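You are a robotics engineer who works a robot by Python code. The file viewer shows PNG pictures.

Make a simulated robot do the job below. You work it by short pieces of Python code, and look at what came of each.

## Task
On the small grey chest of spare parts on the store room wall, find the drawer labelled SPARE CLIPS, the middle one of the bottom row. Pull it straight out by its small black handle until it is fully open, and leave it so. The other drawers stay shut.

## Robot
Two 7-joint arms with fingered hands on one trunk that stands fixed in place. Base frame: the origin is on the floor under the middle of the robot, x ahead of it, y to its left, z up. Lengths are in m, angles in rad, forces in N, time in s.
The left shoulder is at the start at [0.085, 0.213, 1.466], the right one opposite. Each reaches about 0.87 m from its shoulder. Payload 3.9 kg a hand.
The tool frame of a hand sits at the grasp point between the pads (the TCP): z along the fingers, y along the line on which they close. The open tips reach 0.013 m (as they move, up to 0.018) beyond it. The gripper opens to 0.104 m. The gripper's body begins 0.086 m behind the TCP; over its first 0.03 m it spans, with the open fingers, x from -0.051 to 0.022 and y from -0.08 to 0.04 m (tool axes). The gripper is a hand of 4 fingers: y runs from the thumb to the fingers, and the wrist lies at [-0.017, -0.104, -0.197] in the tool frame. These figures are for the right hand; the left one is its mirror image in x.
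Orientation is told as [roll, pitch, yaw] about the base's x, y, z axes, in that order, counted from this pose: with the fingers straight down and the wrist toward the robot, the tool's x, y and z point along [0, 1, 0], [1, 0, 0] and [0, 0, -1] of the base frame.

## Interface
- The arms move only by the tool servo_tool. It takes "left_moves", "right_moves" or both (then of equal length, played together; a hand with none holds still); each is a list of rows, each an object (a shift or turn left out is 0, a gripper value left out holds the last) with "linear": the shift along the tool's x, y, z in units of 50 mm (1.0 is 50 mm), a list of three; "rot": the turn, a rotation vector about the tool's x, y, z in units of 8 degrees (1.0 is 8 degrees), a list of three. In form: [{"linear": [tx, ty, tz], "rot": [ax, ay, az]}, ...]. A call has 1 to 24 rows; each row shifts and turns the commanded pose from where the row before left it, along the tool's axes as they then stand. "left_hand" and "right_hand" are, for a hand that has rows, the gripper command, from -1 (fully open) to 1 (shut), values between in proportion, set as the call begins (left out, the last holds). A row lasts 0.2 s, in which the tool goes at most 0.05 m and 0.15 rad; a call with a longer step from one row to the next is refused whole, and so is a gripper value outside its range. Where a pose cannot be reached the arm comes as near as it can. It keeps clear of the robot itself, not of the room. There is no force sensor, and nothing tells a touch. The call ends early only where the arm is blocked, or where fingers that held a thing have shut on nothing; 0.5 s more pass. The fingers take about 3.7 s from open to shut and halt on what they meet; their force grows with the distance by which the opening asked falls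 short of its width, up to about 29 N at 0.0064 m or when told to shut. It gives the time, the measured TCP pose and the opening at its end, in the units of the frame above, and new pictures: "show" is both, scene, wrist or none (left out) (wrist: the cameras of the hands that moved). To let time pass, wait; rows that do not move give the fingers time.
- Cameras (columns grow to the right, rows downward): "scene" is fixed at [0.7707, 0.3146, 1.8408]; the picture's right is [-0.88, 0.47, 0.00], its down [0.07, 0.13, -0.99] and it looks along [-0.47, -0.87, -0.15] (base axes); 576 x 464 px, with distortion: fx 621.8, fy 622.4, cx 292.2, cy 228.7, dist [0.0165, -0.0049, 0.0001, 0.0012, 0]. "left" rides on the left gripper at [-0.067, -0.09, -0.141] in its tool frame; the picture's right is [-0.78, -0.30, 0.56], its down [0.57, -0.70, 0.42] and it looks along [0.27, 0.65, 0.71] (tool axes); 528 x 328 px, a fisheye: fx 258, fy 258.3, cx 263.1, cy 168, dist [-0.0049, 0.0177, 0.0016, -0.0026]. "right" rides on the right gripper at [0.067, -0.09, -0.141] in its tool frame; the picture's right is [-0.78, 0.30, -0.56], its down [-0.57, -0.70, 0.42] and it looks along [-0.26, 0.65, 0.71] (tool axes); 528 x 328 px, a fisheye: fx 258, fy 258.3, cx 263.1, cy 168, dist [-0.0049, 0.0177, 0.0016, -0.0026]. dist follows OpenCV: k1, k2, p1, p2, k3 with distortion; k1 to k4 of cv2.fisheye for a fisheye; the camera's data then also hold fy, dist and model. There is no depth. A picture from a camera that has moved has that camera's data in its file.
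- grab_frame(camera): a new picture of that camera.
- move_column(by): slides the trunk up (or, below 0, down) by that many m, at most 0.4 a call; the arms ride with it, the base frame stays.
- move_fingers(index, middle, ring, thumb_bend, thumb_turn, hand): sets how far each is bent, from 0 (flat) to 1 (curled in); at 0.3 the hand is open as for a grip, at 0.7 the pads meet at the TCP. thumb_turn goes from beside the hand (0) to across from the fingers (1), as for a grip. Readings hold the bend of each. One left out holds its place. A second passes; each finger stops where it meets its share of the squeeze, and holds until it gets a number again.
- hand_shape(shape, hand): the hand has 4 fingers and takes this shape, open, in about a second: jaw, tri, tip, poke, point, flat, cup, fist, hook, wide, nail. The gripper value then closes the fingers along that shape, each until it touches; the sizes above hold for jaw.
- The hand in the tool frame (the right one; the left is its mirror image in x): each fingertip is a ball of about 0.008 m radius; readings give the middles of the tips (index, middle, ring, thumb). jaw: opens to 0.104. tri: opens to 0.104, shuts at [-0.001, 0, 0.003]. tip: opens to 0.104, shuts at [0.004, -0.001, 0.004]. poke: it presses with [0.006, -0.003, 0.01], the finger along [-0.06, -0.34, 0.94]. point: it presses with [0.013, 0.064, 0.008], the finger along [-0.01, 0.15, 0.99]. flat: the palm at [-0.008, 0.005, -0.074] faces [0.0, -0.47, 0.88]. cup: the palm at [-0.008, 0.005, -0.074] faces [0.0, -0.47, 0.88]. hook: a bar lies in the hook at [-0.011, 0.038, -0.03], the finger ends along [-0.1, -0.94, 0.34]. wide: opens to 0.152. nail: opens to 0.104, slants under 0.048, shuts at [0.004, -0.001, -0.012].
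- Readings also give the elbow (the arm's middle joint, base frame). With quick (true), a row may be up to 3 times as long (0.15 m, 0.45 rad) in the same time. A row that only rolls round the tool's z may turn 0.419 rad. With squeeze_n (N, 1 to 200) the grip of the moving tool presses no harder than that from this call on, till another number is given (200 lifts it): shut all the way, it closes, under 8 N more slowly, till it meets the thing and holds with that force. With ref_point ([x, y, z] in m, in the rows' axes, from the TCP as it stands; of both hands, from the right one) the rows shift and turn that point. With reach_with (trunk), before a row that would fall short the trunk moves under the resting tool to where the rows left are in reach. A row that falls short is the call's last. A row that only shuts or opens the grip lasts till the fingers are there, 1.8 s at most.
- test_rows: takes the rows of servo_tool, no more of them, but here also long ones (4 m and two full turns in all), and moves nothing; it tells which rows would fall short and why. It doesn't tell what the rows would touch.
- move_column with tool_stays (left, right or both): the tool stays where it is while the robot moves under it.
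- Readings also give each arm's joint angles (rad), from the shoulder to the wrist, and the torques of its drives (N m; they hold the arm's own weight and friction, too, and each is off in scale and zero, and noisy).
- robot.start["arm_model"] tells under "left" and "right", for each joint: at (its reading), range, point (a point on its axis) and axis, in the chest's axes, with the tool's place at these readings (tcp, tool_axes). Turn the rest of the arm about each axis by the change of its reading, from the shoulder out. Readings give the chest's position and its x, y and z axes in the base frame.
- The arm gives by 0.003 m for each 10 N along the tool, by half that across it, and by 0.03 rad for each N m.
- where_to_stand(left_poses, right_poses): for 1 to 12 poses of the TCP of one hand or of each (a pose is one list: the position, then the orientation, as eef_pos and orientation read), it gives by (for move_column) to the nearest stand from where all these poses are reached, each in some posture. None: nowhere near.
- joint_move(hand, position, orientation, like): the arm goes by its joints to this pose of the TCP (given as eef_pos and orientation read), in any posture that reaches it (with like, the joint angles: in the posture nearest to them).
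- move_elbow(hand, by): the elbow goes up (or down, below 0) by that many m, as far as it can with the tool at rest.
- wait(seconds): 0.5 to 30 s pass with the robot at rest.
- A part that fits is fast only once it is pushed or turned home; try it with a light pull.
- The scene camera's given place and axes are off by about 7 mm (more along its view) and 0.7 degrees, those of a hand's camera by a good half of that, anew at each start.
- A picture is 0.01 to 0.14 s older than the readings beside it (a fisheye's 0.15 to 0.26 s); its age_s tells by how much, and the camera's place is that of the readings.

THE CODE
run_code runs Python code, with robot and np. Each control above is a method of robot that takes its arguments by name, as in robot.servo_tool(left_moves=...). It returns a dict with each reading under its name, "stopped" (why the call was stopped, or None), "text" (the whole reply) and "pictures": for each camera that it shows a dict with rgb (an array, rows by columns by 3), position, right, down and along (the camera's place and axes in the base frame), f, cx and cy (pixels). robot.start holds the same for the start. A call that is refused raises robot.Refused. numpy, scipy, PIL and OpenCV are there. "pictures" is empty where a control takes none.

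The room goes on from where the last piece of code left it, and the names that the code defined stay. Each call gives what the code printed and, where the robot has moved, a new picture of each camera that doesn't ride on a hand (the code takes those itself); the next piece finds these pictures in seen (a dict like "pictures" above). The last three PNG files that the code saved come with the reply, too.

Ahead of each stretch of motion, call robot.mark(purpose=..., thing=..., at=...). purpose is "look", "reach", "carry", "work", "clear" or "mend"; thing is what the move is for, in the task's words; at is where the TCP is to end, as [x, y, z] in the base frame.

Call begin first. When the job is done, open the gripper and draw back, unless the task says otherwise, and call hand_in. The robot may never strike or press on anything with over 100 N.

Request:
begin()

```text
The code runs in /workdir/runs/start0.
time_s: 0.0
left_eef_pos: [0.4327, -0.0704, 1.7053]
left_orientation: [0.0, 0.001, 0.002]
left_gripper_width: 0.1037
left_shape: jaw
left_bend: [0.3, 0.3, 0.3, 0.3, 0.98]
left_fingertips: [[-0.0116, 0.0589, 0.0028], [0.0111, 0.0601, 0.0045], [0.0346, 0.0594, 0.0004], [0.0, -0.0594, 0.0013]]
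left_joint angles: [2.316, 0.627, -0.948, 1.37, 1.641, -2.011, 1.3]
left_joint torques: [11.86, 6.64, 6.04, -2.8, -1.17, 0.21, 0.11]
left_elbow: [0.2782, 0.2204, 1.6814]
right_eef_pos: [0.3201, -0.3903, 1.709]
right_orientation: [-0.001, 0.002, 0.0]
right_gripper_width: 0.1038
right_shape: jaw
right_bend: [0.3, 0.3, 0.3, 0.3, 0.98]
right_fingertips: [[0.0118, 0.059, 0.0031], [-0.0113, 0.0605, 0.0048], [-0.0354, 0.0587, 0.0], [0.0002, -0.0596, 0.0007]]
right_joint angles: [0.791, 2.25, 0.239, 1.592, 2.227, -1.869, 0.377]
right_joint torques: [3.0, 7.1, 4.46, -3.42, -0.72, 0.68, -0.04]
right_elbow: [0.0236, -0.4485, 1.6149]
trunk travel left (down, up): [-0.885, 0.055]
chest position: [0.0001, -0.0013, 1.4329]
chest axes: [[1.0, 0.0, -0.0001], [0.0, 1.0, 0.0001], [0.0001, -0.0001, 1.0]]
at 0 s; pictures: scene
```

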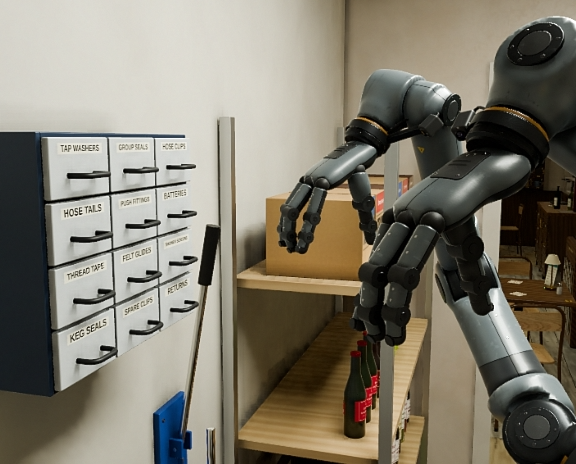

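```python
from PIL import Image
import cv2
print(robot.start.keys())
print(robot.start['arm_model'])
P={}
for c in ['scene','left','right']:
    r=robot.grab_frame(camera=c)
    p=r['pictures'][c]; P[c]=p
    print(c,{k:v for k,v in p.items() if k!='rgb'})
    im=Image.fromarray(p['rgb'])
    if c=='scene':
        im=im.crop((0,110,260,420)).resize((1040,1240),Image.LANCZOS)
    else: im=im.resize((1056,656),Image.LANCZOS)
    im.save(c+'.png')
```

```text
dict_keys(['stopped', 'text', 'time_s', 'left_eef_pos', 'left_orientation', 'left_gripper_width', 'left_shape', 'left_bend', 'left_fingertips', 'left_joint angles', 'left_joint torques', 'left_elbow', 'right_eef_pos', 'right_orientation', 'right_gripper_width', 'right_shape', 'right_bend', 'right_fingertips', 'right_joint angles', 'right_joint torques', 'right_elbow', 'trunk travel left (down, up)', 'chest position', 'chest axes', 'pictures', 'arm_model'])
{'left': {'at': [2.3164, 0.62622, -0.94702, 1.37008, 1.64131, -2.0101, 1.29975], 'range': [[-1.15192, 2.96706], [-0.40143, 2.56563], [-2.56563, 2.56563], [0.03491, 2.51327], [-2.86234, 2.86234], [-2.00713, 2.00713], [-3.00197, 3.00197]], 'point': [[0.0698, 0.1538, 0.0001], [0.0849, 0.2131, 0.033], [0.1453, 0.2232, 0.0945], [0.28, 0.2195, 0.2484], [0.2947, 0.1333, 0.32], [0.3276, -0.0523, 0.4682], [0.3607, -0.0523, 0.4243]], 'axis': [[0.0, -0.9554, -0.2954], [-0.6785, -0.217, 0.7018], [-0.6958, -0.1164, -0.7087], [0.6883, -0.39, -0.6117], [0.0624, 0.8719, -0.4857], [-0.7694, -0.268, -0.5798], [-0.6019, 0.0001, 0.7986]], 'slides': [False, False, False, False, False, False, False], 'tcp': [0.4321, -0.0692, 0.2717], 'tool_axes': [[-0.0001, 1.0, -0.0002], [1.0, 0.0001, 0.0001], [0.0001, -0.0002, -1.0]]}, 'right': {'at': [0.79029, 2.25008, 0.23981, 1.59226, 2.22669, -1.86977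, 0.37612], 'range': [[-1.15192, 2.96706], [-0.40143, 2.56563], [-2.56563, 2.56563], [0.03491, 2.51327], [-2.86234, 2.86234], [-2.00713, 2.00713], [-3.00197, 3.00197]], 'point': [[0.0698, -0.1533, 0.0001], [0.0844, -0.221, 0.0059], [0.0616, -0.2913, 0.0513], [0.024, -0.4454, 0.1806], [0.0745, -0.431, 0.2807], [0.216, -0.4069, 0.4729], [0.2491, -0.4069, 0.429]], 'axis': [[0.0, -0.9553, 0.2957], [-0.7036, -0.2101, -0.6788], [-0.2632, -0.8103, 0.5235], [-0.8083, 0.4815, 0.3389], [0.5322, 0.3513, 0.7703], [0.2934, -0.93, 0.2214], [0.6021, -0.0002, -0.7984]], 'slides': [False, False, False, False, False, False, False], 'tcp': [0.3205, -0.3901, 0.2764], 'tool_axes': [[0.0, 1.0, -0.0002], [1.0, 0.0, 0.0004], [0.0004, -0.0002, -1.0]]}}
scene {'position': array([0.7707, 0.3146, 1.8408]), 'right': array([-0.8806,  0.4739,  0.    ]), 'down': array([ 0.0724,  0.1345, -0.9883]), 'along': array([-0.4683, -0.8703, -0.1527]), 'f': 621.8, 'cx': 292.2, 'cy': 228.7, 'fy': 622.4, 'dist': array([ 0.0165, -0.0049,  0.0001,  0.0012,  0.    ]), 'model': 'radial', 'age_s': 0.122}
left {'position': array([ 0.3428, -0.1366,  1.8433]), 'right': array([-0.2973, -0.775 , -0.5577]), 'down': array([-0.7006,  0.5738, -0.424 ]), 'along': array([ 0.6487,  0.2647, -0.7136]), 'f': 258.0, 'cx': 263.1, 'cy': 168.0, 'fy': 258.3, 'dist': array([-0.0049,  0.0177,  0.0016, -0.0026]), 'model': 'fisheye', 'age_s': 0.177}
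right {'position': array([ 0.2304, -0.324 ,  1.8504]), 'right': array([ 0.2952, -0.776 ,  0.5574]), 'down': array([-0.7008, -0.5723, -0.4258]), 'along': array([ 0.6494, -0.2649, -0.7128]), 'f': 258.0, 'cx': 263.1, 'cy': 168.0, 'fy': 258.3, 'dist': array([-0.0049,  0.0177,  0.0016, -0.0026]), 'model': 'fisheye', 'age_s': 0.219}
at 0 s; pictures: scene.png, left.png, right.png
```

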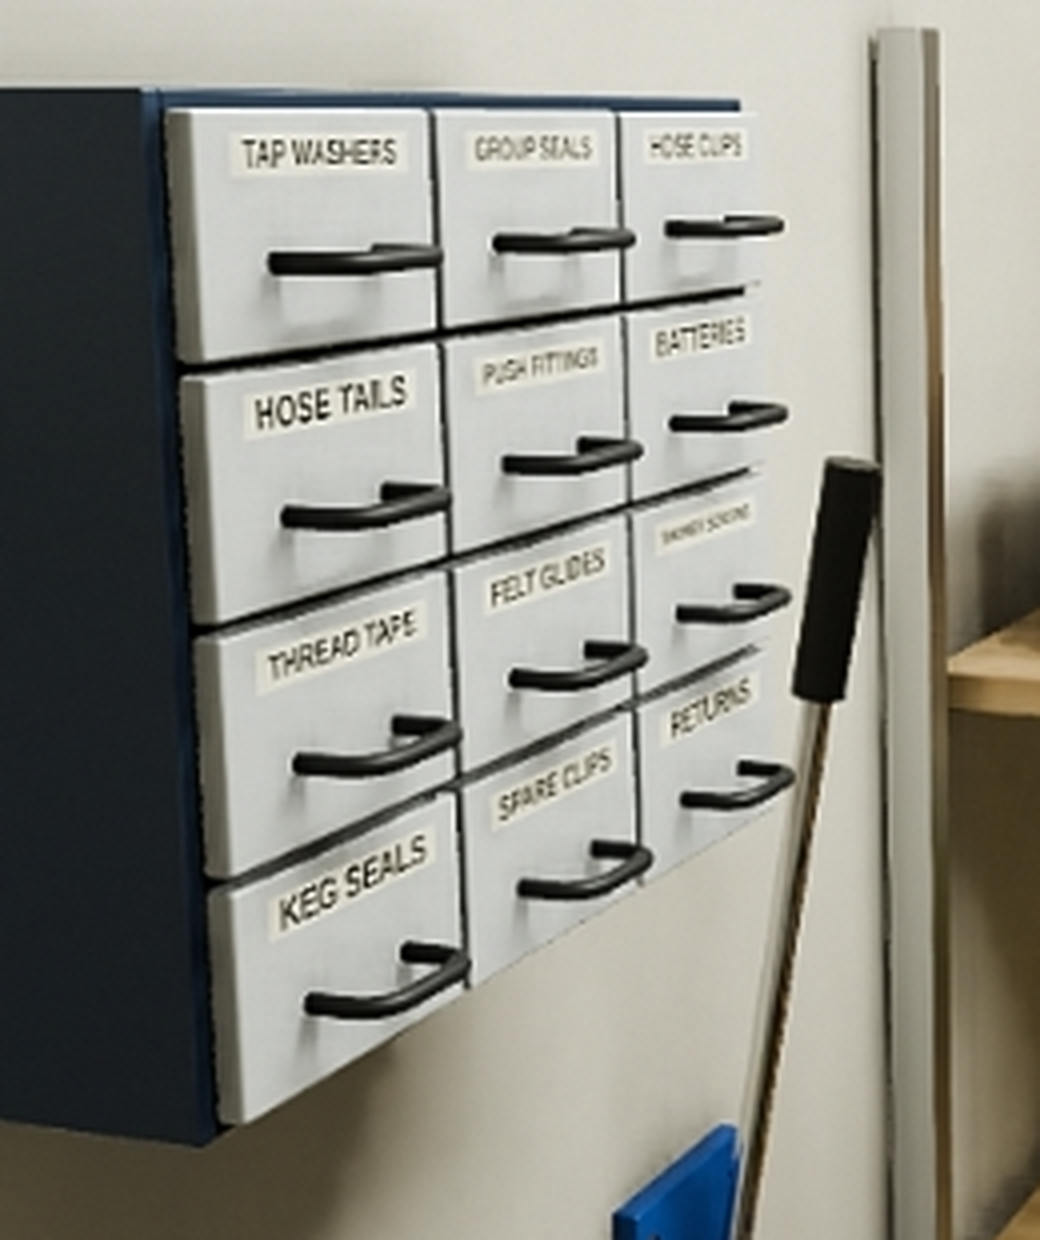

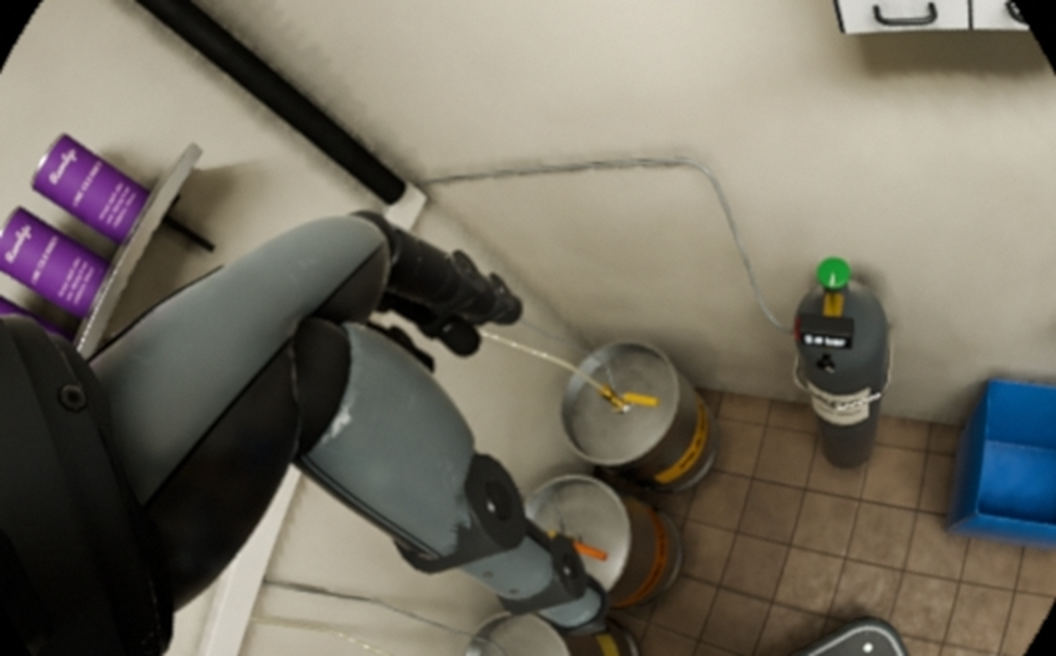

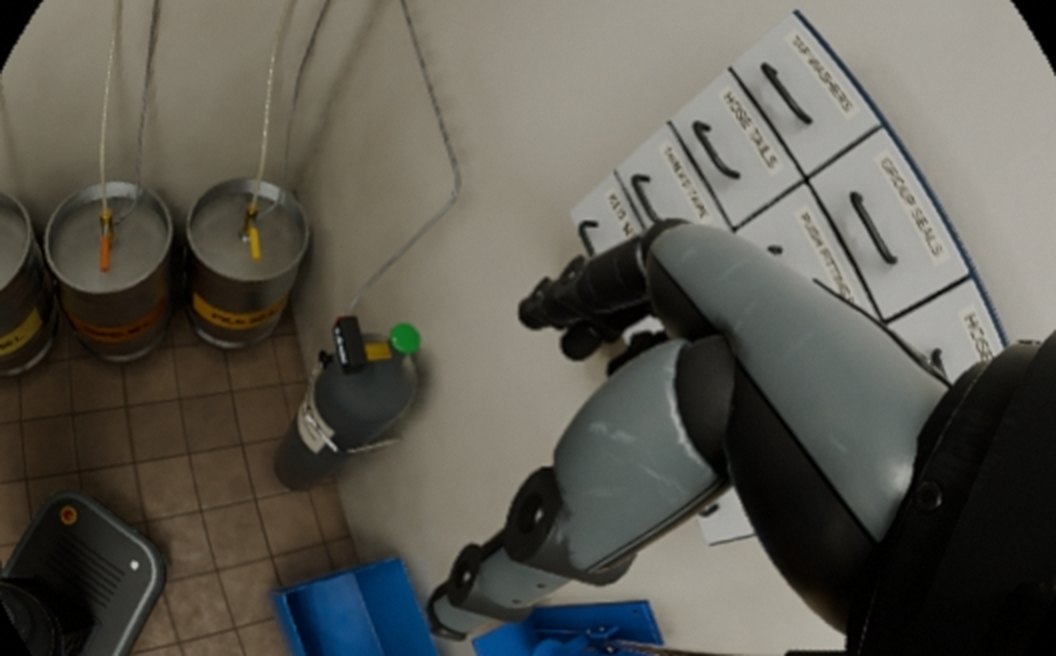

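```python
from scipy.optimize import least_squares
from scipy.spatial.transform import Rotation as Rot
def Km(p): return np.array([[p['f'],0,p['cx']],[0,p['fy'],p['cy']],[0,0,1.]])
def Rc(p): return np.array([p['right'],p['down'],p['along']])
def ray(p,uv):
    a=np.array(uv,float).reshape(1,1,2)
    n=(cv2.fisheye.undistortPoints(a,Km(p),p['dist']) if p['model']=='fisheye' else cv2.undistortPoints(a,Km(p),p['dist']))[0,0]
    d=Rc(p).T@np.array([n[0],n[1],1]); return d/np.linalg.norm(d)
def proj(p,X):
    X=np.atleast_2d(X); c=((X-p['position'])@Rc(p).T).reshape(-1,1,3)
    z=np.zeros(3)
    if p['model']=='fisheye': u=cv2.fisheye.projectPoints(c,z,z,Km(p),p['dist'])[0]
    else: u=cv2.projectPoints(c,z,z,Km(p),p['dist'])[0]
    return u.reshape(-1,2)
def tri(obs):
    A=np.zeros((3,3));b=np.zeros(3)
    for p,uv in obs:
        d=ray(p,uv);M=np.eye(3)-np.outer(d,d);A+=M;b+=M@p['position']
    X=np.linalg.solve(A,b)
    return X,[np.round(proj(p,X)[0]-uv,1) for p,uv in obs]
S=lambda x,y:((x+.5)/4-.5,(y+.5)/4-.5+110)
H=lambda x,y:((x+.5)/2-.5,(y+.5)/2-.5)
sc={(0,0):(187,111),(1,0):(432,111),(2,0):(617,113),(3,0):(757,114),(0,1):(200,369),(1,1):(440,336),(2,1):(622,308),(3,1):(760,287),(0,2):(216,629),(1,2):(449,563),(2,2):(628,508),(3,2):(762,465),(0,3):(229,882),(1,3):(458,787),(2,3):(635,705),(3,3):(765,645),(0,4):(243,1124),(1,4):(468,988),(2,4):(641,884)}
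rc={(0,0):(795,13),(1,0):(881,126),(2,0):(971,276),(0,1):(730,68),(1,1):(806,179),(2,1):(886,323),(0,2):(669,121),(1,2):(734,230),(0,3):(614,172),(0,4):(570,213),(3,4):(710,545)}
lc={(0,4):(846,32),(1,4):(970,29)}
for k in rc:
    if k in sc:
        o=[(P['scene'],S(*sc[k])),(P['right'],H(*rc[k]))]
        if k in lc:o.append((P['left'],H(*lc[k])))
        print(k,*tri(o))
```

```text
(0, 0) [ 0.68035771 -0.42673522  1.84381329] [array([-0.5, -7.8]), array([-3.7,  3.1])]
(1, 0) [ 0.59650416 -0.51018246  1.84214683] [array([-0.3, -6. ]), array([-4. ,  2.8])]
(2, 0) [ 0.51126324 -0.5976807   1.841779  ] [array([-0.2, -6.1]), array([-5.3,  2.9])]
(0, 1) [ 0.682149   -0.42584727  1.77032888] [array([-1.3, -5.7]), array([-2.9,  2.1])]
(1, 1) [ 0.59836874 -0.51029012  1.76934861] [array([-1.2, -5.6]), array([-3.8,  2.4])]
(2, 1) [ 0.51288028 -0.59934653  1.76950041] [array([-1.2, -5.7]), array([-5. ,  2.6])]
(0, 2) [ 0.68273001 -0.42483994  1.69497766] [array([-1.7, -4.4]), array([-2.4,  1.5])]
(1, 2) [ 0.59962468 -0.51075081  1.69355045] [array([-1.9, -4.9]), array([-3.5,  2. ])]
(0, 3) [ 0.6829802  -0.42565259  1.61824163] [array([-1.4, -2.6]), array([-1.5,  0.8])]
(0, 4) [ 0.6825983  -0.42716724  1.54519756] [array([-1.3, -3.4]), array([-1.3,  1.7]), array([-1.2,  0.2])]
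at 0 s; pictures: none, as the robot has not moved
```

```python
def avg(cam,n=6):
    ps=[robot.grab_frame(camera=cam)['pictures'][cam] for _ in range(n)]
    p=dict(ps[-1]); p['rgb']=np.mean([q['rgb'].astype(float) for q in ps],0).round().astype(np.uint8); return p
for c in P: P[c]=avg(c,4)
def crop(p,box,s,name,pts=None,gam=1.0):
    a=(255*(p['rgb']/255.)**gam).astype(np.uint8)
    im=np.array(Image.fromarray(a).crop(box).resize(((box[2]-box[0])*s,(box[3]-box[1])*s),Image.BICUBIC))
    if pts is not None:
        for u in pts:
            cv2.circle(im,(int(round((u[0]-box[0]+.5)*s-.5)),int(round((u[1]-box[1]+.5)*s-.5))),2,(255,0,0),-1)
    Image.fromarray(im).save(name)
crop(P['scene'],(60,280,210,380),8,'a.png',gam=.7)
crop(P['right'],(340,0,500,165),7,'b.png',gam=.8)
crop(P['left'],(408,0,528,40),10,'c.png',gam=.8)
```

```text
at 0 s; pictures: a.png, b.png, c.png
```

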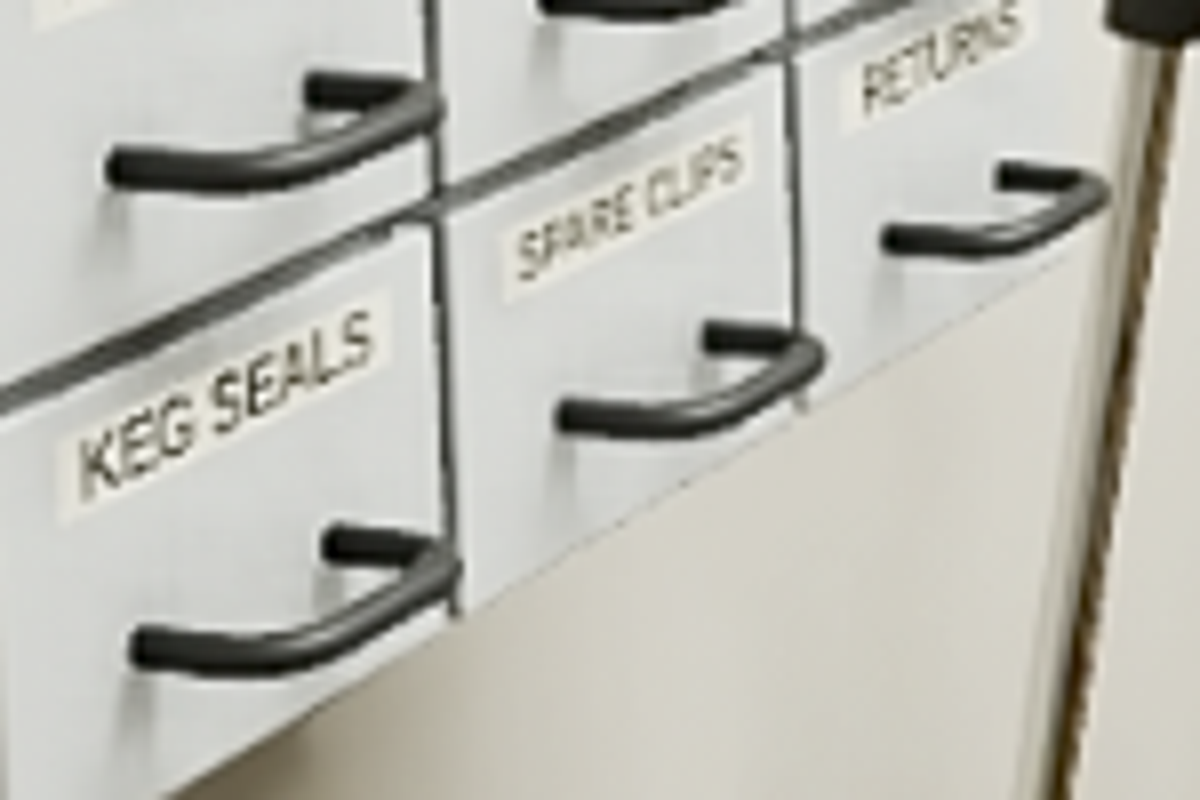

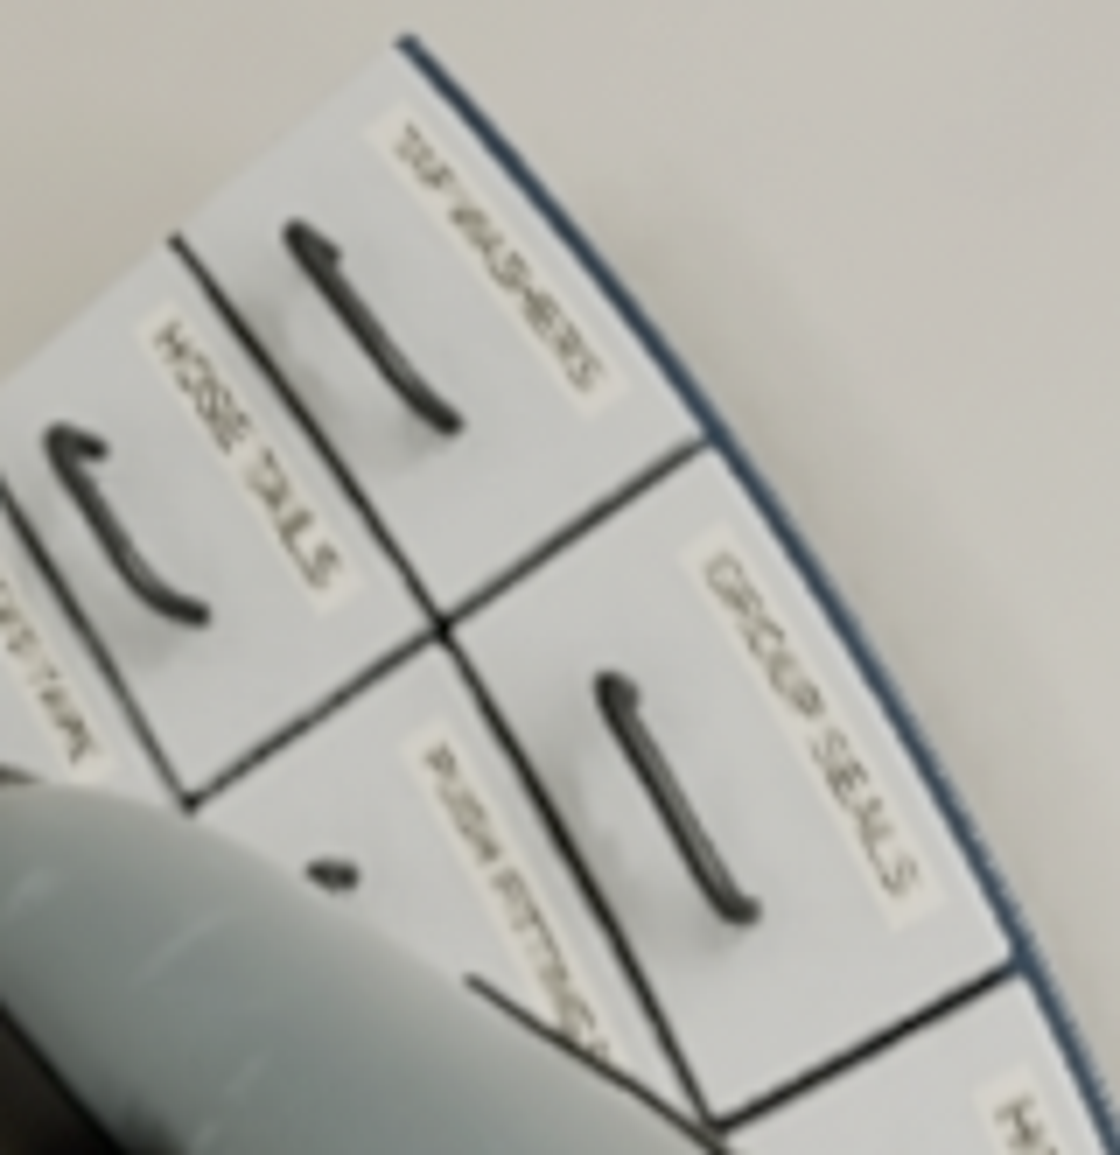

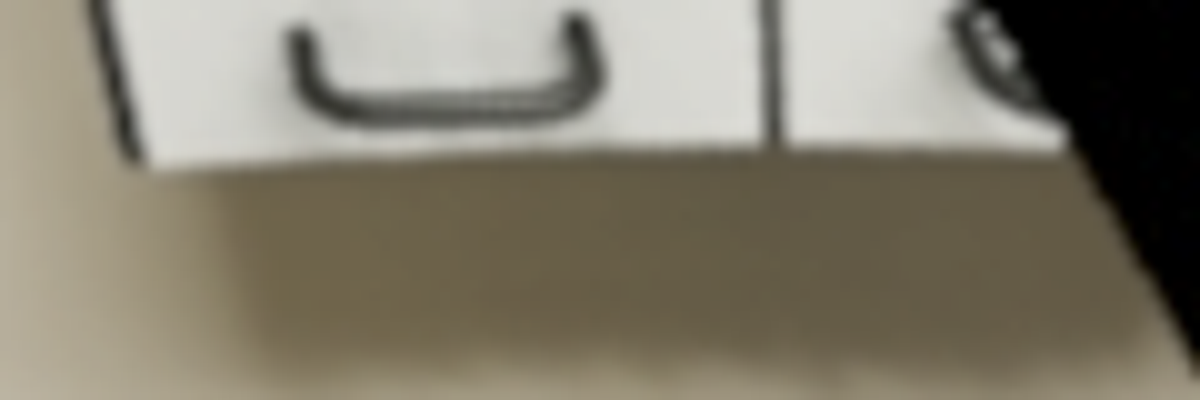

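```python
def Z(box,s): return lambda x,y:((x+.5)/s-.5+box[0],(y+.5)/s-.5+box[1])
A=Z((60,280),8);B=Z((340,0),7);C=Z((408,0),10)
obs=[] # (pic name, kind, i, j, uv)
for k,v in sc.items(): obs.append(('scene','g',*k,S(*v)))
for k,v in {(1,0):(706,440),(2,0):(1014,966),(0,1):(174,238),(1,1):(441,629),(2,1):(716,1130),(1,2):(190,802)}.items(): obs.append(('right','g',*k,B(*v)))
for k in [(0,2),(0,3),(0,4),(3,4)]: obs.append(('right','g',*k,H(*rc[k])))
obs+= [('left','g',0,4,C(146,168)),('left','g',1,4,C(775,147))]
for (i,j),(l,r) in {(0,3):((138,648),(330,542)),(1,3):((563,416),(709,335)),(2,3):((887,239),(1002,176)),(0,2):((114,167),(311,90))}.items():
    obs+=[('scene','l',i,j,A(*l)),('scene','r',i,j,A(*r))]
obs+=[('right','l',0,0,B(328,256)),('right','r',0,0,B(450,425)),('right','l',0,1,B(95,448)),('right','r',0,1,B(198,615)),('right','l',1,0,B(625,695)),('right','r',1,0,B(748,909)),('left','l',0,3,C(299,37)),('left','r',0,3,C(574,22))]
def axes(q):
    u=np.array([np.cos(q[3]),np.sin(q[3]),0]); n=np.array([u[1],-u[0],0]); return u,n
def mp(q,kind,i,j):
    u,n=axes(q);w,h,a,hv=q[4:8];g=.0012
    if kind=='g':
        s=i*w+(g if i==0 else -g if i==3 else 0); t=j*h+(g if j==0 else -g if j==4 else 0)
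    else: s=(i+.5)*w+{'l':-a,'r':a,'c':0}[kind]; t=j*h+hv
    return q[:3]+u*s-np.array([0,0,t])
def corr(p,e):
    p=dict(p);R=Rc(p); p['position']=p['position']+R.T@e[:3]
    R=Rot.from_rotvec(e[3:]).as_matrix()@R; p['right'],p['down'],p['along']=R; return p
ci={'scene':8,'right':14,'left':20}
def cam(q,name):
    k=ci[name.rstrip('0123456789')]; return corr(P[name],q[k:k+6])
sig=np.r_[[.005,.005,.008],[.008]*3,[.003]*3,[.005]*3,[.003]*3,[.005]*3]
def res(q):
    cs={nm:cam(q,nm) for nm in {o[0] for o in obs}}
    r=[(proj(cs[c],mp(q,k,i,j))[0]-uv)/.4 for c,k,i,j,uv in obs]
    return np.r_[np.concatenate(r),q[8:26]/sig]
q0=np.r_[.68,-.427,1.843,-2.35,.12,.075,.03,.045,np.zeros(18)]
f=least_squares(res,q0,x_scale=.01);q=f.x
np.set_printoptions(precision=4,suppress=True,linewidth=150)
print(q,np.degrees(q[3]),np.sqrt(np.mean(f.fun**2)));print(np.sqrt(np.diag(np.linalg.inv(f.jac.T@f.jac)))[:8])
u,n=axes(q);hc=mp(q,'c',1,3);print(u,n,hc)
cs=cam(q,'scene')
def onz(p,uv,z):
    d=ray(p,uv);return p['position']+d*(z-p['position'][2])/d[2]
for uv in [(620,419),(680,421),(720,409),(760,388),(800,365),(808,350),(770,338)]:
    X=onz(cs,A(*uv),hc[2])-hc;print(uv,X@u,X@n)
def hpts(q,i,j,so=.026,r=.01):
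    u,n=axes(q);c=mp(q,'c',i,j);a=q[6];L=[]
    for s in(-1,1):
        L+=[c+s*a*u+n*t for t in np.linspace(0,so-r,3)]
        L+=[c+s*(a-r+r*np.cos(t))*u+n*(so-r+r*np.sin(t)) for t in np.linspace(0,np.pi/2,4)]
    L+=[c+n*so+u*t for t in np.linspace(-a+r,a-r,5)]
    return np.array(L)
allp=np.vstack([hpts(q,i,j) for i in range(3) for j in range(4)]+[[mp(q,'g',i,j)] for i in range(4) for j in range(5)])
crop(P['scene'],(60,280,210,380),8,'a.png',proj(cs,allp),.7)
crop(P['right'],(340,0,500,165),7,'b.png',proj(cam(q,'right'),allp),.8)
crop(P['left'],(408,0,528,40),10,'c.png',proj(cam(q,'left'),allp),.8)
```

```text
[ 0.6761 -0.4223  1.8486 -2.3546  0.1197  0.0741  0.0252  0.047   0.0043 -0.0009 -0.0011 -0.0138 -0.0023 -0.0024 -0.0011 -0.0002  0.0022  0.0007
  0.0028 -0.006  -0.0001 -0.0015 -0.0016 -0.0006 -0.0024  0.0039] -134.90692644742424 1.2563830565188419
[0.0041 0.0033 0.0023 0.0039 0.0012 0.0007 0.0003 0.0005]
[-0.706  -0.7083  0.    ] [-0.7083  0.706   0.    ] [ 0.5493 -0.5495  1.5791]
(620, 419) -0.024615859306253964 0.01153341351232448
(680, 421) -0.022763878205489488 0.02219179787558411
(720, 409) -0.014647497243414498 0.025420871688364613
(760, 388) -0.0015979505501301362 0.026055434411799288
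(800, 365) 0.012933314401364839 0.0261079334816074
(808, 350) 0.02174905603268173 0.022963052843575475
(770, 338) 0.02668473218475623 0.012528427669728129
at 0 s; pictures: a.png, b.png, c.png
```

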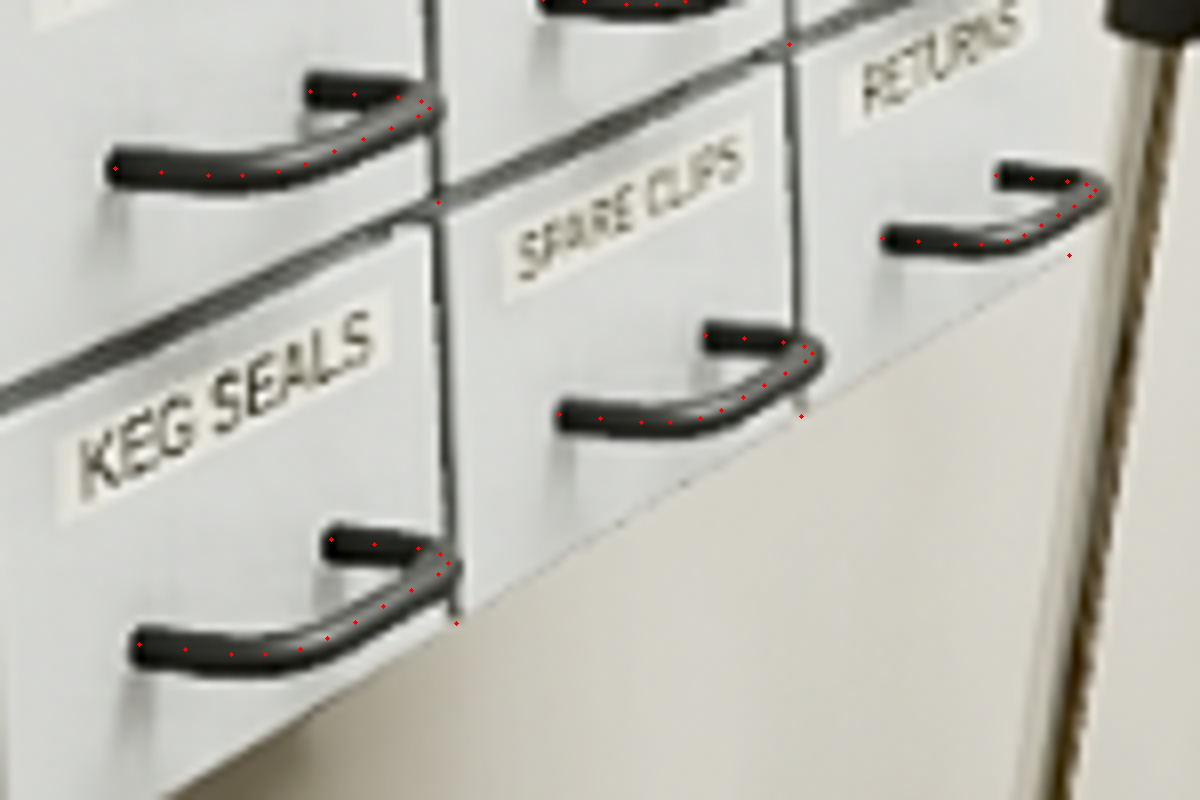

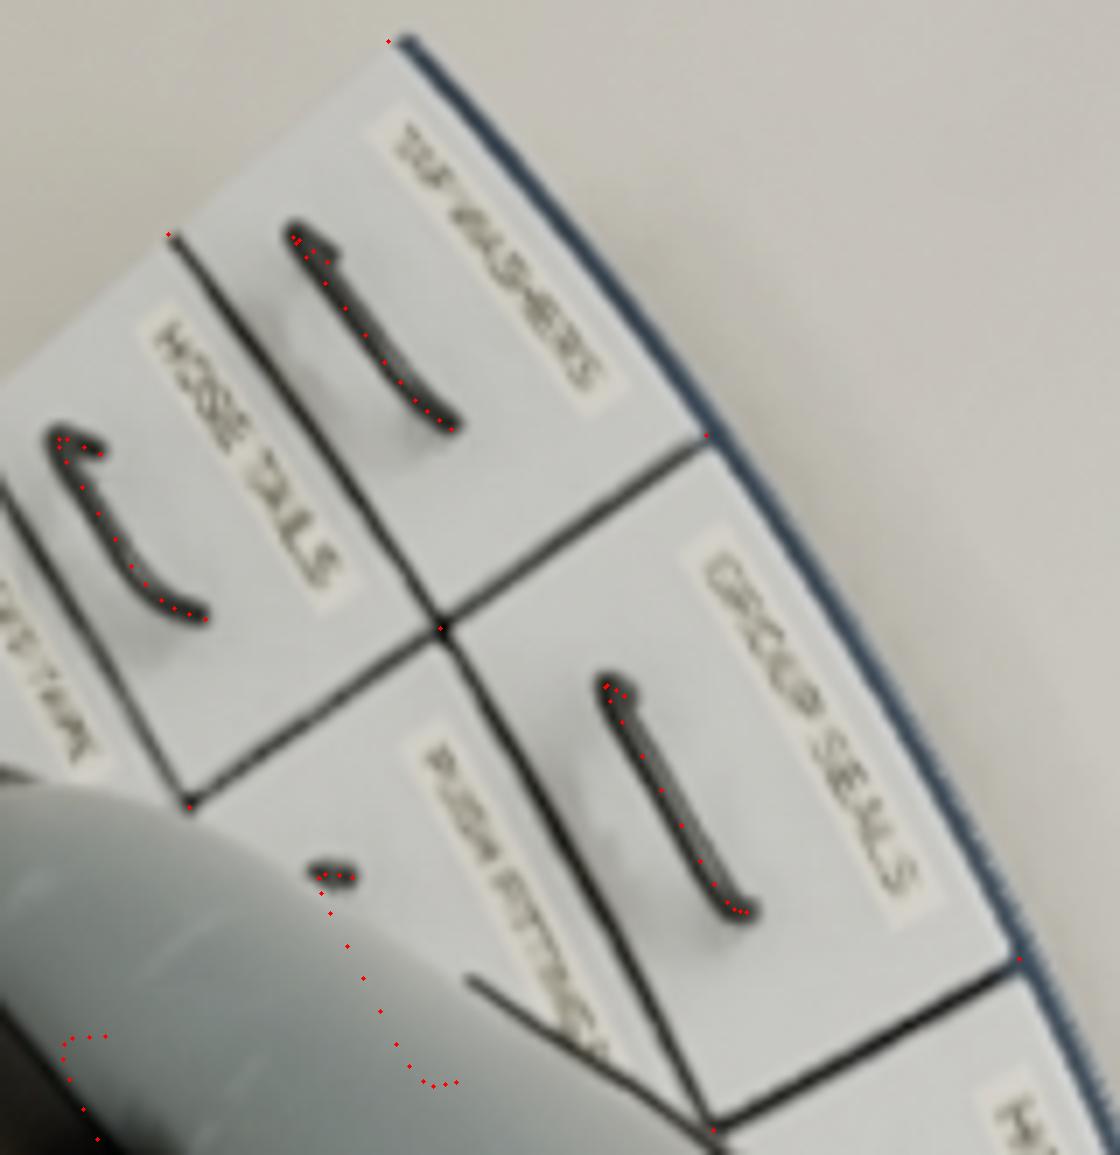

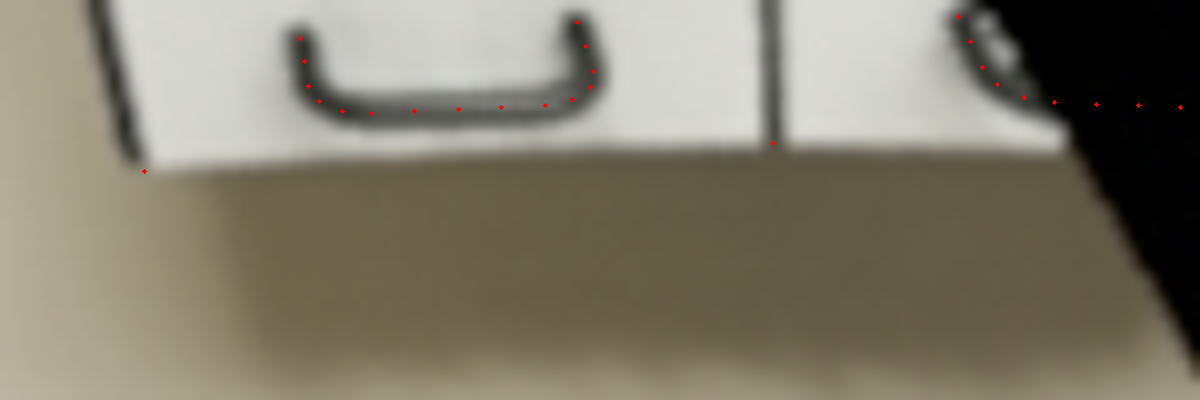

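```python
cl=cam(q,'left');cr=cam(q,'right')
for p,uv in [(cl,(720,393)),(cl,(950,422)),(cr,(340,490)),(cr,(358,560)),(cr,(300,350))]:
    X=onz(p,H(*uv),0);print('wall',X,(X-hc)@n)
X,e=tri([(cs,(182,392)),(cr,H(650,602))]);print('blue',X,e,(X-hc)@u,(X-hc)@n)
X,e=tri([(cs,(154,414)),(cr,H(650,602))]);print('blue',X,e,(X-hc)@u,(X-hc)@n)
R0=np.array([[0,1,0],[1,0,0],[0,0,-1.]]).T
def o2R(o): return Rot.from_euler('xyz',o).as_matrix()@R0
def R2o(R): return Rot.from_matrix(R@R0.T).as_euler('xyz')
def graspR(tilt=0):
    z=-n*np.cos(tilt)+np.array([0,0,-np.sin(tilt)]); x=-u; return np.array([x,np.cross(z,x),z]).T
def rows(p0,Ra,poses):
    out=[]
    for p,R in poses:
        out.append({'linear':(Ra.T@(p-p0)/.05).tolist(),'rot':(np.degrees(Rot.from_matrix(Ra.T@R).as_rotvec())/8).tolist()});p0,Ra=p,R
    return out
def line(p0,Ra,p1,Rb,N,ts=None):
    rv=Rot.from_matrix(Ra.T@Rb).as_rotvec()
    return [(p0+(p1-p0)*t,Ra@Rot.from_rotvec(rv*t).as_matrix()) for t in (np.arange(1,N+1)/N if ts is None else ts)]
st=robot.start;p0=np.array(st['right_eef_pos']);Ra=o2R(st['right_orientation'])
for tilt in (0,.15):
  Rg=graspR(tilt);G=hc+n*.022
  print(tilt,robot.where_to_stand(right_poses=[list(G+n*d)+list(R2o(Rg)) for d in (0,.06,.12,.2)])['text'])
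  for dz in (0,.1,.2,.3):
    up=np.array([0,0,dz]);pre=G+n*.06+up
    L=line(p0,Ra,pre,Rg,13)+line(pre,Rg,G+up,Rg,2)+line(G+up,Rg,G+up+n*.24,Rg,8)
    print(dz,robot.test_rows(right_moves=rows(p0,Ra,L))['text'])
```

```text
wall [ 1.1887 -0.0983 -0.    ] -0.13430766633022195
wall [ 0.575  -0.7311  0.    ] -0.14638574803257956
wall [ 0.7644 -0.5664  0.    ] -0.16425171339679767
wall [ 0.5676 -0.7398  0.    ] -0.14723775186066998
wall [ 1.151  -0.1591  0.    ] -0.15048733557604713
blue [ 0.4154 -0.7866  1.3707] [array([-2.1, -2.1]), array([-2. ,  0.9])] 0.262387175782038 -0.0725565090905101
blue [ 0.4473 -0.8617  1.2998] [array([-0.3, -0.3]), array([-0.3,  0.1])] 0.29308759494149716 -0.14814006309157338
solution.py:74: UserWarning: Gimbal lock detected. Setting third angle to zero since it is not possible to uniquely determine all angles.
0 by: -0.2
0 right hand would fall short: row 21, 22, 23 (row 21: joint 4 at its end (1 is at the shoulder); short by 0.019 m and 0.0 rad; the last pose is in reach with the trunk moved by -0.15 m; with reach_with the robot looks for a place from which the rows are in reach)
right fingertips at the last pose, as now bent (base frame): [[0.375, -0.358, 1.638], [0.36, -0.375, 1.639], [0.34, -0.389, 1.638], [0.365, -0.365, 1.519]]
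0.1 right hand would fall short: row 22, 23 (row 22: joint 4 at its end (1 is at the shoulder); short by 0.029 m and 0.0 rad; the last pose is in reach with the trunk moved by -0.05 m; with reach_with the robot looks for a place from which the rows are in reach)
right fingertips at the last pose, as now bent (base frame): [[0.375, -0.358, 1.738], [0.359, -0.375, 1.739], [0.34, -0.39, 1.738], [0.365, -0.365, 1.619]]
0.2 every row is in reach
right fingertips at the last pose, as now bent (base frame): [[0.375, -0.359, 1.838], [0.359, -0.376, 1.839], [0.339, -0.39, 1.838], [0.365, -0.365, 1.719]]
0.3 every row is in reach
right fingertips at the last pose, as now bent (base frame): [[0.374, -0.359, 1.938], [0.359, -0.376, 1.939], [0.339, -0.39, 1.938], [0.365, -0.366, 1.819]]
0.15 by: -0.2
0 right hand would fall short: row 20, 21, 22, 23 (row 20: joint 4 at its end (1 is at the shoulder); short by 0.009 m and 0.0 rad; the last pose is in reach with the trunk moved by -0.15 m; with reach_with the robot looks for a place from which the rows are in reach)
right fingertips at the last pose, as now bent (base frame): [[0.381, -0.364, 1.637], [0.366, -0.381, 1.638], [0.346, -0.395, 1.637], [0.359, -0.359, 1.52]]
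0.1 right hand would fall short: row 20, 21, 22, 23 (row 20: joint 4 at its end (1 is at the shoulder); short by 0.019 m and 0.0 rad; the last pose is in reach with the trunk moved by -0.05 m; with reach_with the robot looks for a place from which the rows are in reach)
right fingertips at the last pose, as now bent (base frame): [[0.381, -0.364, 1.737], [0.366, -0.381, 1.738], [0.346, -0.395, 1.737], [0.359, -0.359, 1.619]]
0.2 every row is in reach
right fingertips at the last pose, as now bent (base frame): [[0.381, -0.364, 1.837], [0.365, -0.381, 1.838], [0.346, -0.395, 1.837], [0.359, -0.359, 1.72]]
0.3 every row is in reach
right fingertips at the last pose, as now bent (base frame): [[0.381, -0.364, 1.937], [0.365, -0.382, 1.938], [0.345, -0.396, 1.937], [0.358, -0.359, 1.819]]
at 0 s; pictures: scene
```

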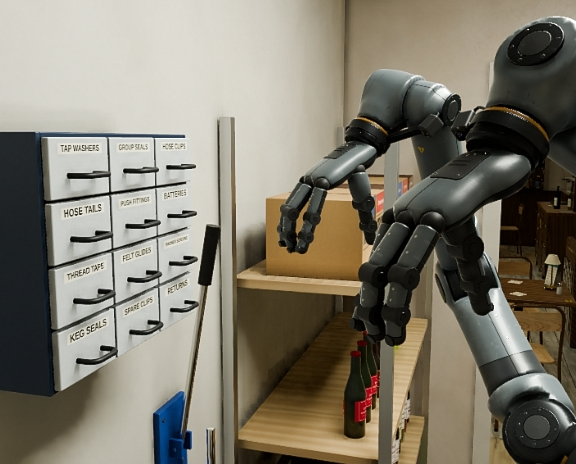

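```python
import warnings;warnings.filterwarnings('ignore')
Rg=graspR(0);G=hc+n*.022;pre=G+n*.05
robot.mark(purpose='reach',thing='handle of the SPARE CLIPS drawer',at=pre.tolist())
r=robot.move_column(by=-0.2);print(r['stopped'],r['right_eef_pos'])
r=robot.hand_shape(shape='tri',hand='right');print(r['right_fingertips'],r['right_bend'])
p0=np.array(r['right_eef_pos']);Ra=o2R(r['right_orientation'])
w=np.array([.4,.75]+[1]*10+[.8,.55,.3]);ts=np.cumsum(w)/w.sum()
mv=rows(p0,Ra,line(p0,Ra,pre,Rg,0,ts))
t=robot.test_rows(right_moves=mv)['text'];print(t)
if 'every row' in t:
    r=robot.servo_tool(right_moves=mv,right_hand=0.25,show='wrist');print(r['text'])
    cmd=(pre.copy(),Rg.copy())
    P['right1']=avg('right',3);P['scene1']=avg('scene',3)
    allp=np.vstack([hpts(q,i,j) for i in range(3) for j in range(4)]+[[mp(q,'g',i,j)] for i in range(4) for j in range(5)])
    def tips(r): return np.array(r['right_eef_pos'])+np.array(r['right_fingertips'])@o2R(r['right_orientation']).T
    crop(P['right1'],(0,0,528,328),3,'a.png',proj(cam(q,'right1'),np.vstack([allp,tips(r)])),.8)
    crop(P['scene1'],(100,250,340,410),6,'b.png',proj(cam(q,'scene1'),np.vstack([allp,tips(r)])),.7)
```

```text
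None [0.3211, -0.391, 1.5101]
[[0.0118, 0.059, 0.0031], [-0.0113, 0.0605, 0.0048], [-0.0305, -0.007, -0.0518], [0.0002, -0.0596, 0.0007]] [0.3, 0.3, 0.93, 0.3, 0.98]
every row is in reach
right fingertips at the last pose, as now bent (base frame): [[0.508, -0.492, 1.638], [0.493, -0.509, 1.639], [0.44, -0.483, 1.572], [0.498, -0.499, 1.519]]
time_s: 7.9
left_eef_pos: [0.433, -0.0689, 1.5036]
left_orientation: [0.0, 0.001, 0.002]
left_gripper_width: 0.1037
left_shape: jaw
left_bend: [0.3, 0.3, 0.3, 0.3, 0.98]
left_fingertips: [[-0.0116, 0.0589, 0.0028], [0.0111, 0.0601, 0.0045], [0.0346, 0.0594, 0.0004], [0.0, -0.0594, 0.0013]]
left_joint angles: [2.316, 0.625, -0.944, 1.368, 1.639, -2.012, 1.299]
left_joint torques: [12.03, 6.39, 5.75, -2.64, -1.19, 0.19, 0.08]
left_elbow: [0.2784, 0.2201, 1.4816]
right_eef_pos: [0.4978, -0.4981, 1.5794]
right_orientation: [1.195, -1.565, -1.976]
right_gripper_width: 0.0377
right_shape: tri
right_bend: [0.55, 0.55, 0.95, 0.56, 1.0]
right_fingertips: [[0.009, 0.0269, 0.0044], [-0.0109, 0.0269, 0.0041], [-0.0301, -0.0066, -0.0543], [0.0001, -0.0277, 0.0029]]
right_joint angles: [1.372, 2.145, -1.059, 2.065, -0.143, -1.1, 1.726]
right_joint torques: [6.77, 3.26, 8.38, -3.76, -0.19, -0.11, -0.07]
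right_elbow: [0.0409, -0.4806, 1.3568]
right joints allow a turn about the tool's z of: [3.142, -1.047]
trunk travel left (down, up): [-0.685, 0.255]
chest position: [0.001, -0.0006, 1.2312]
chest axes: [[1.0, 0.0, -0.0003], [0.0, 1.0, 0.0002], [0.0003, -0.0002, 1.0]]
at 8 s; pictures: scene, a.png, b.png
```

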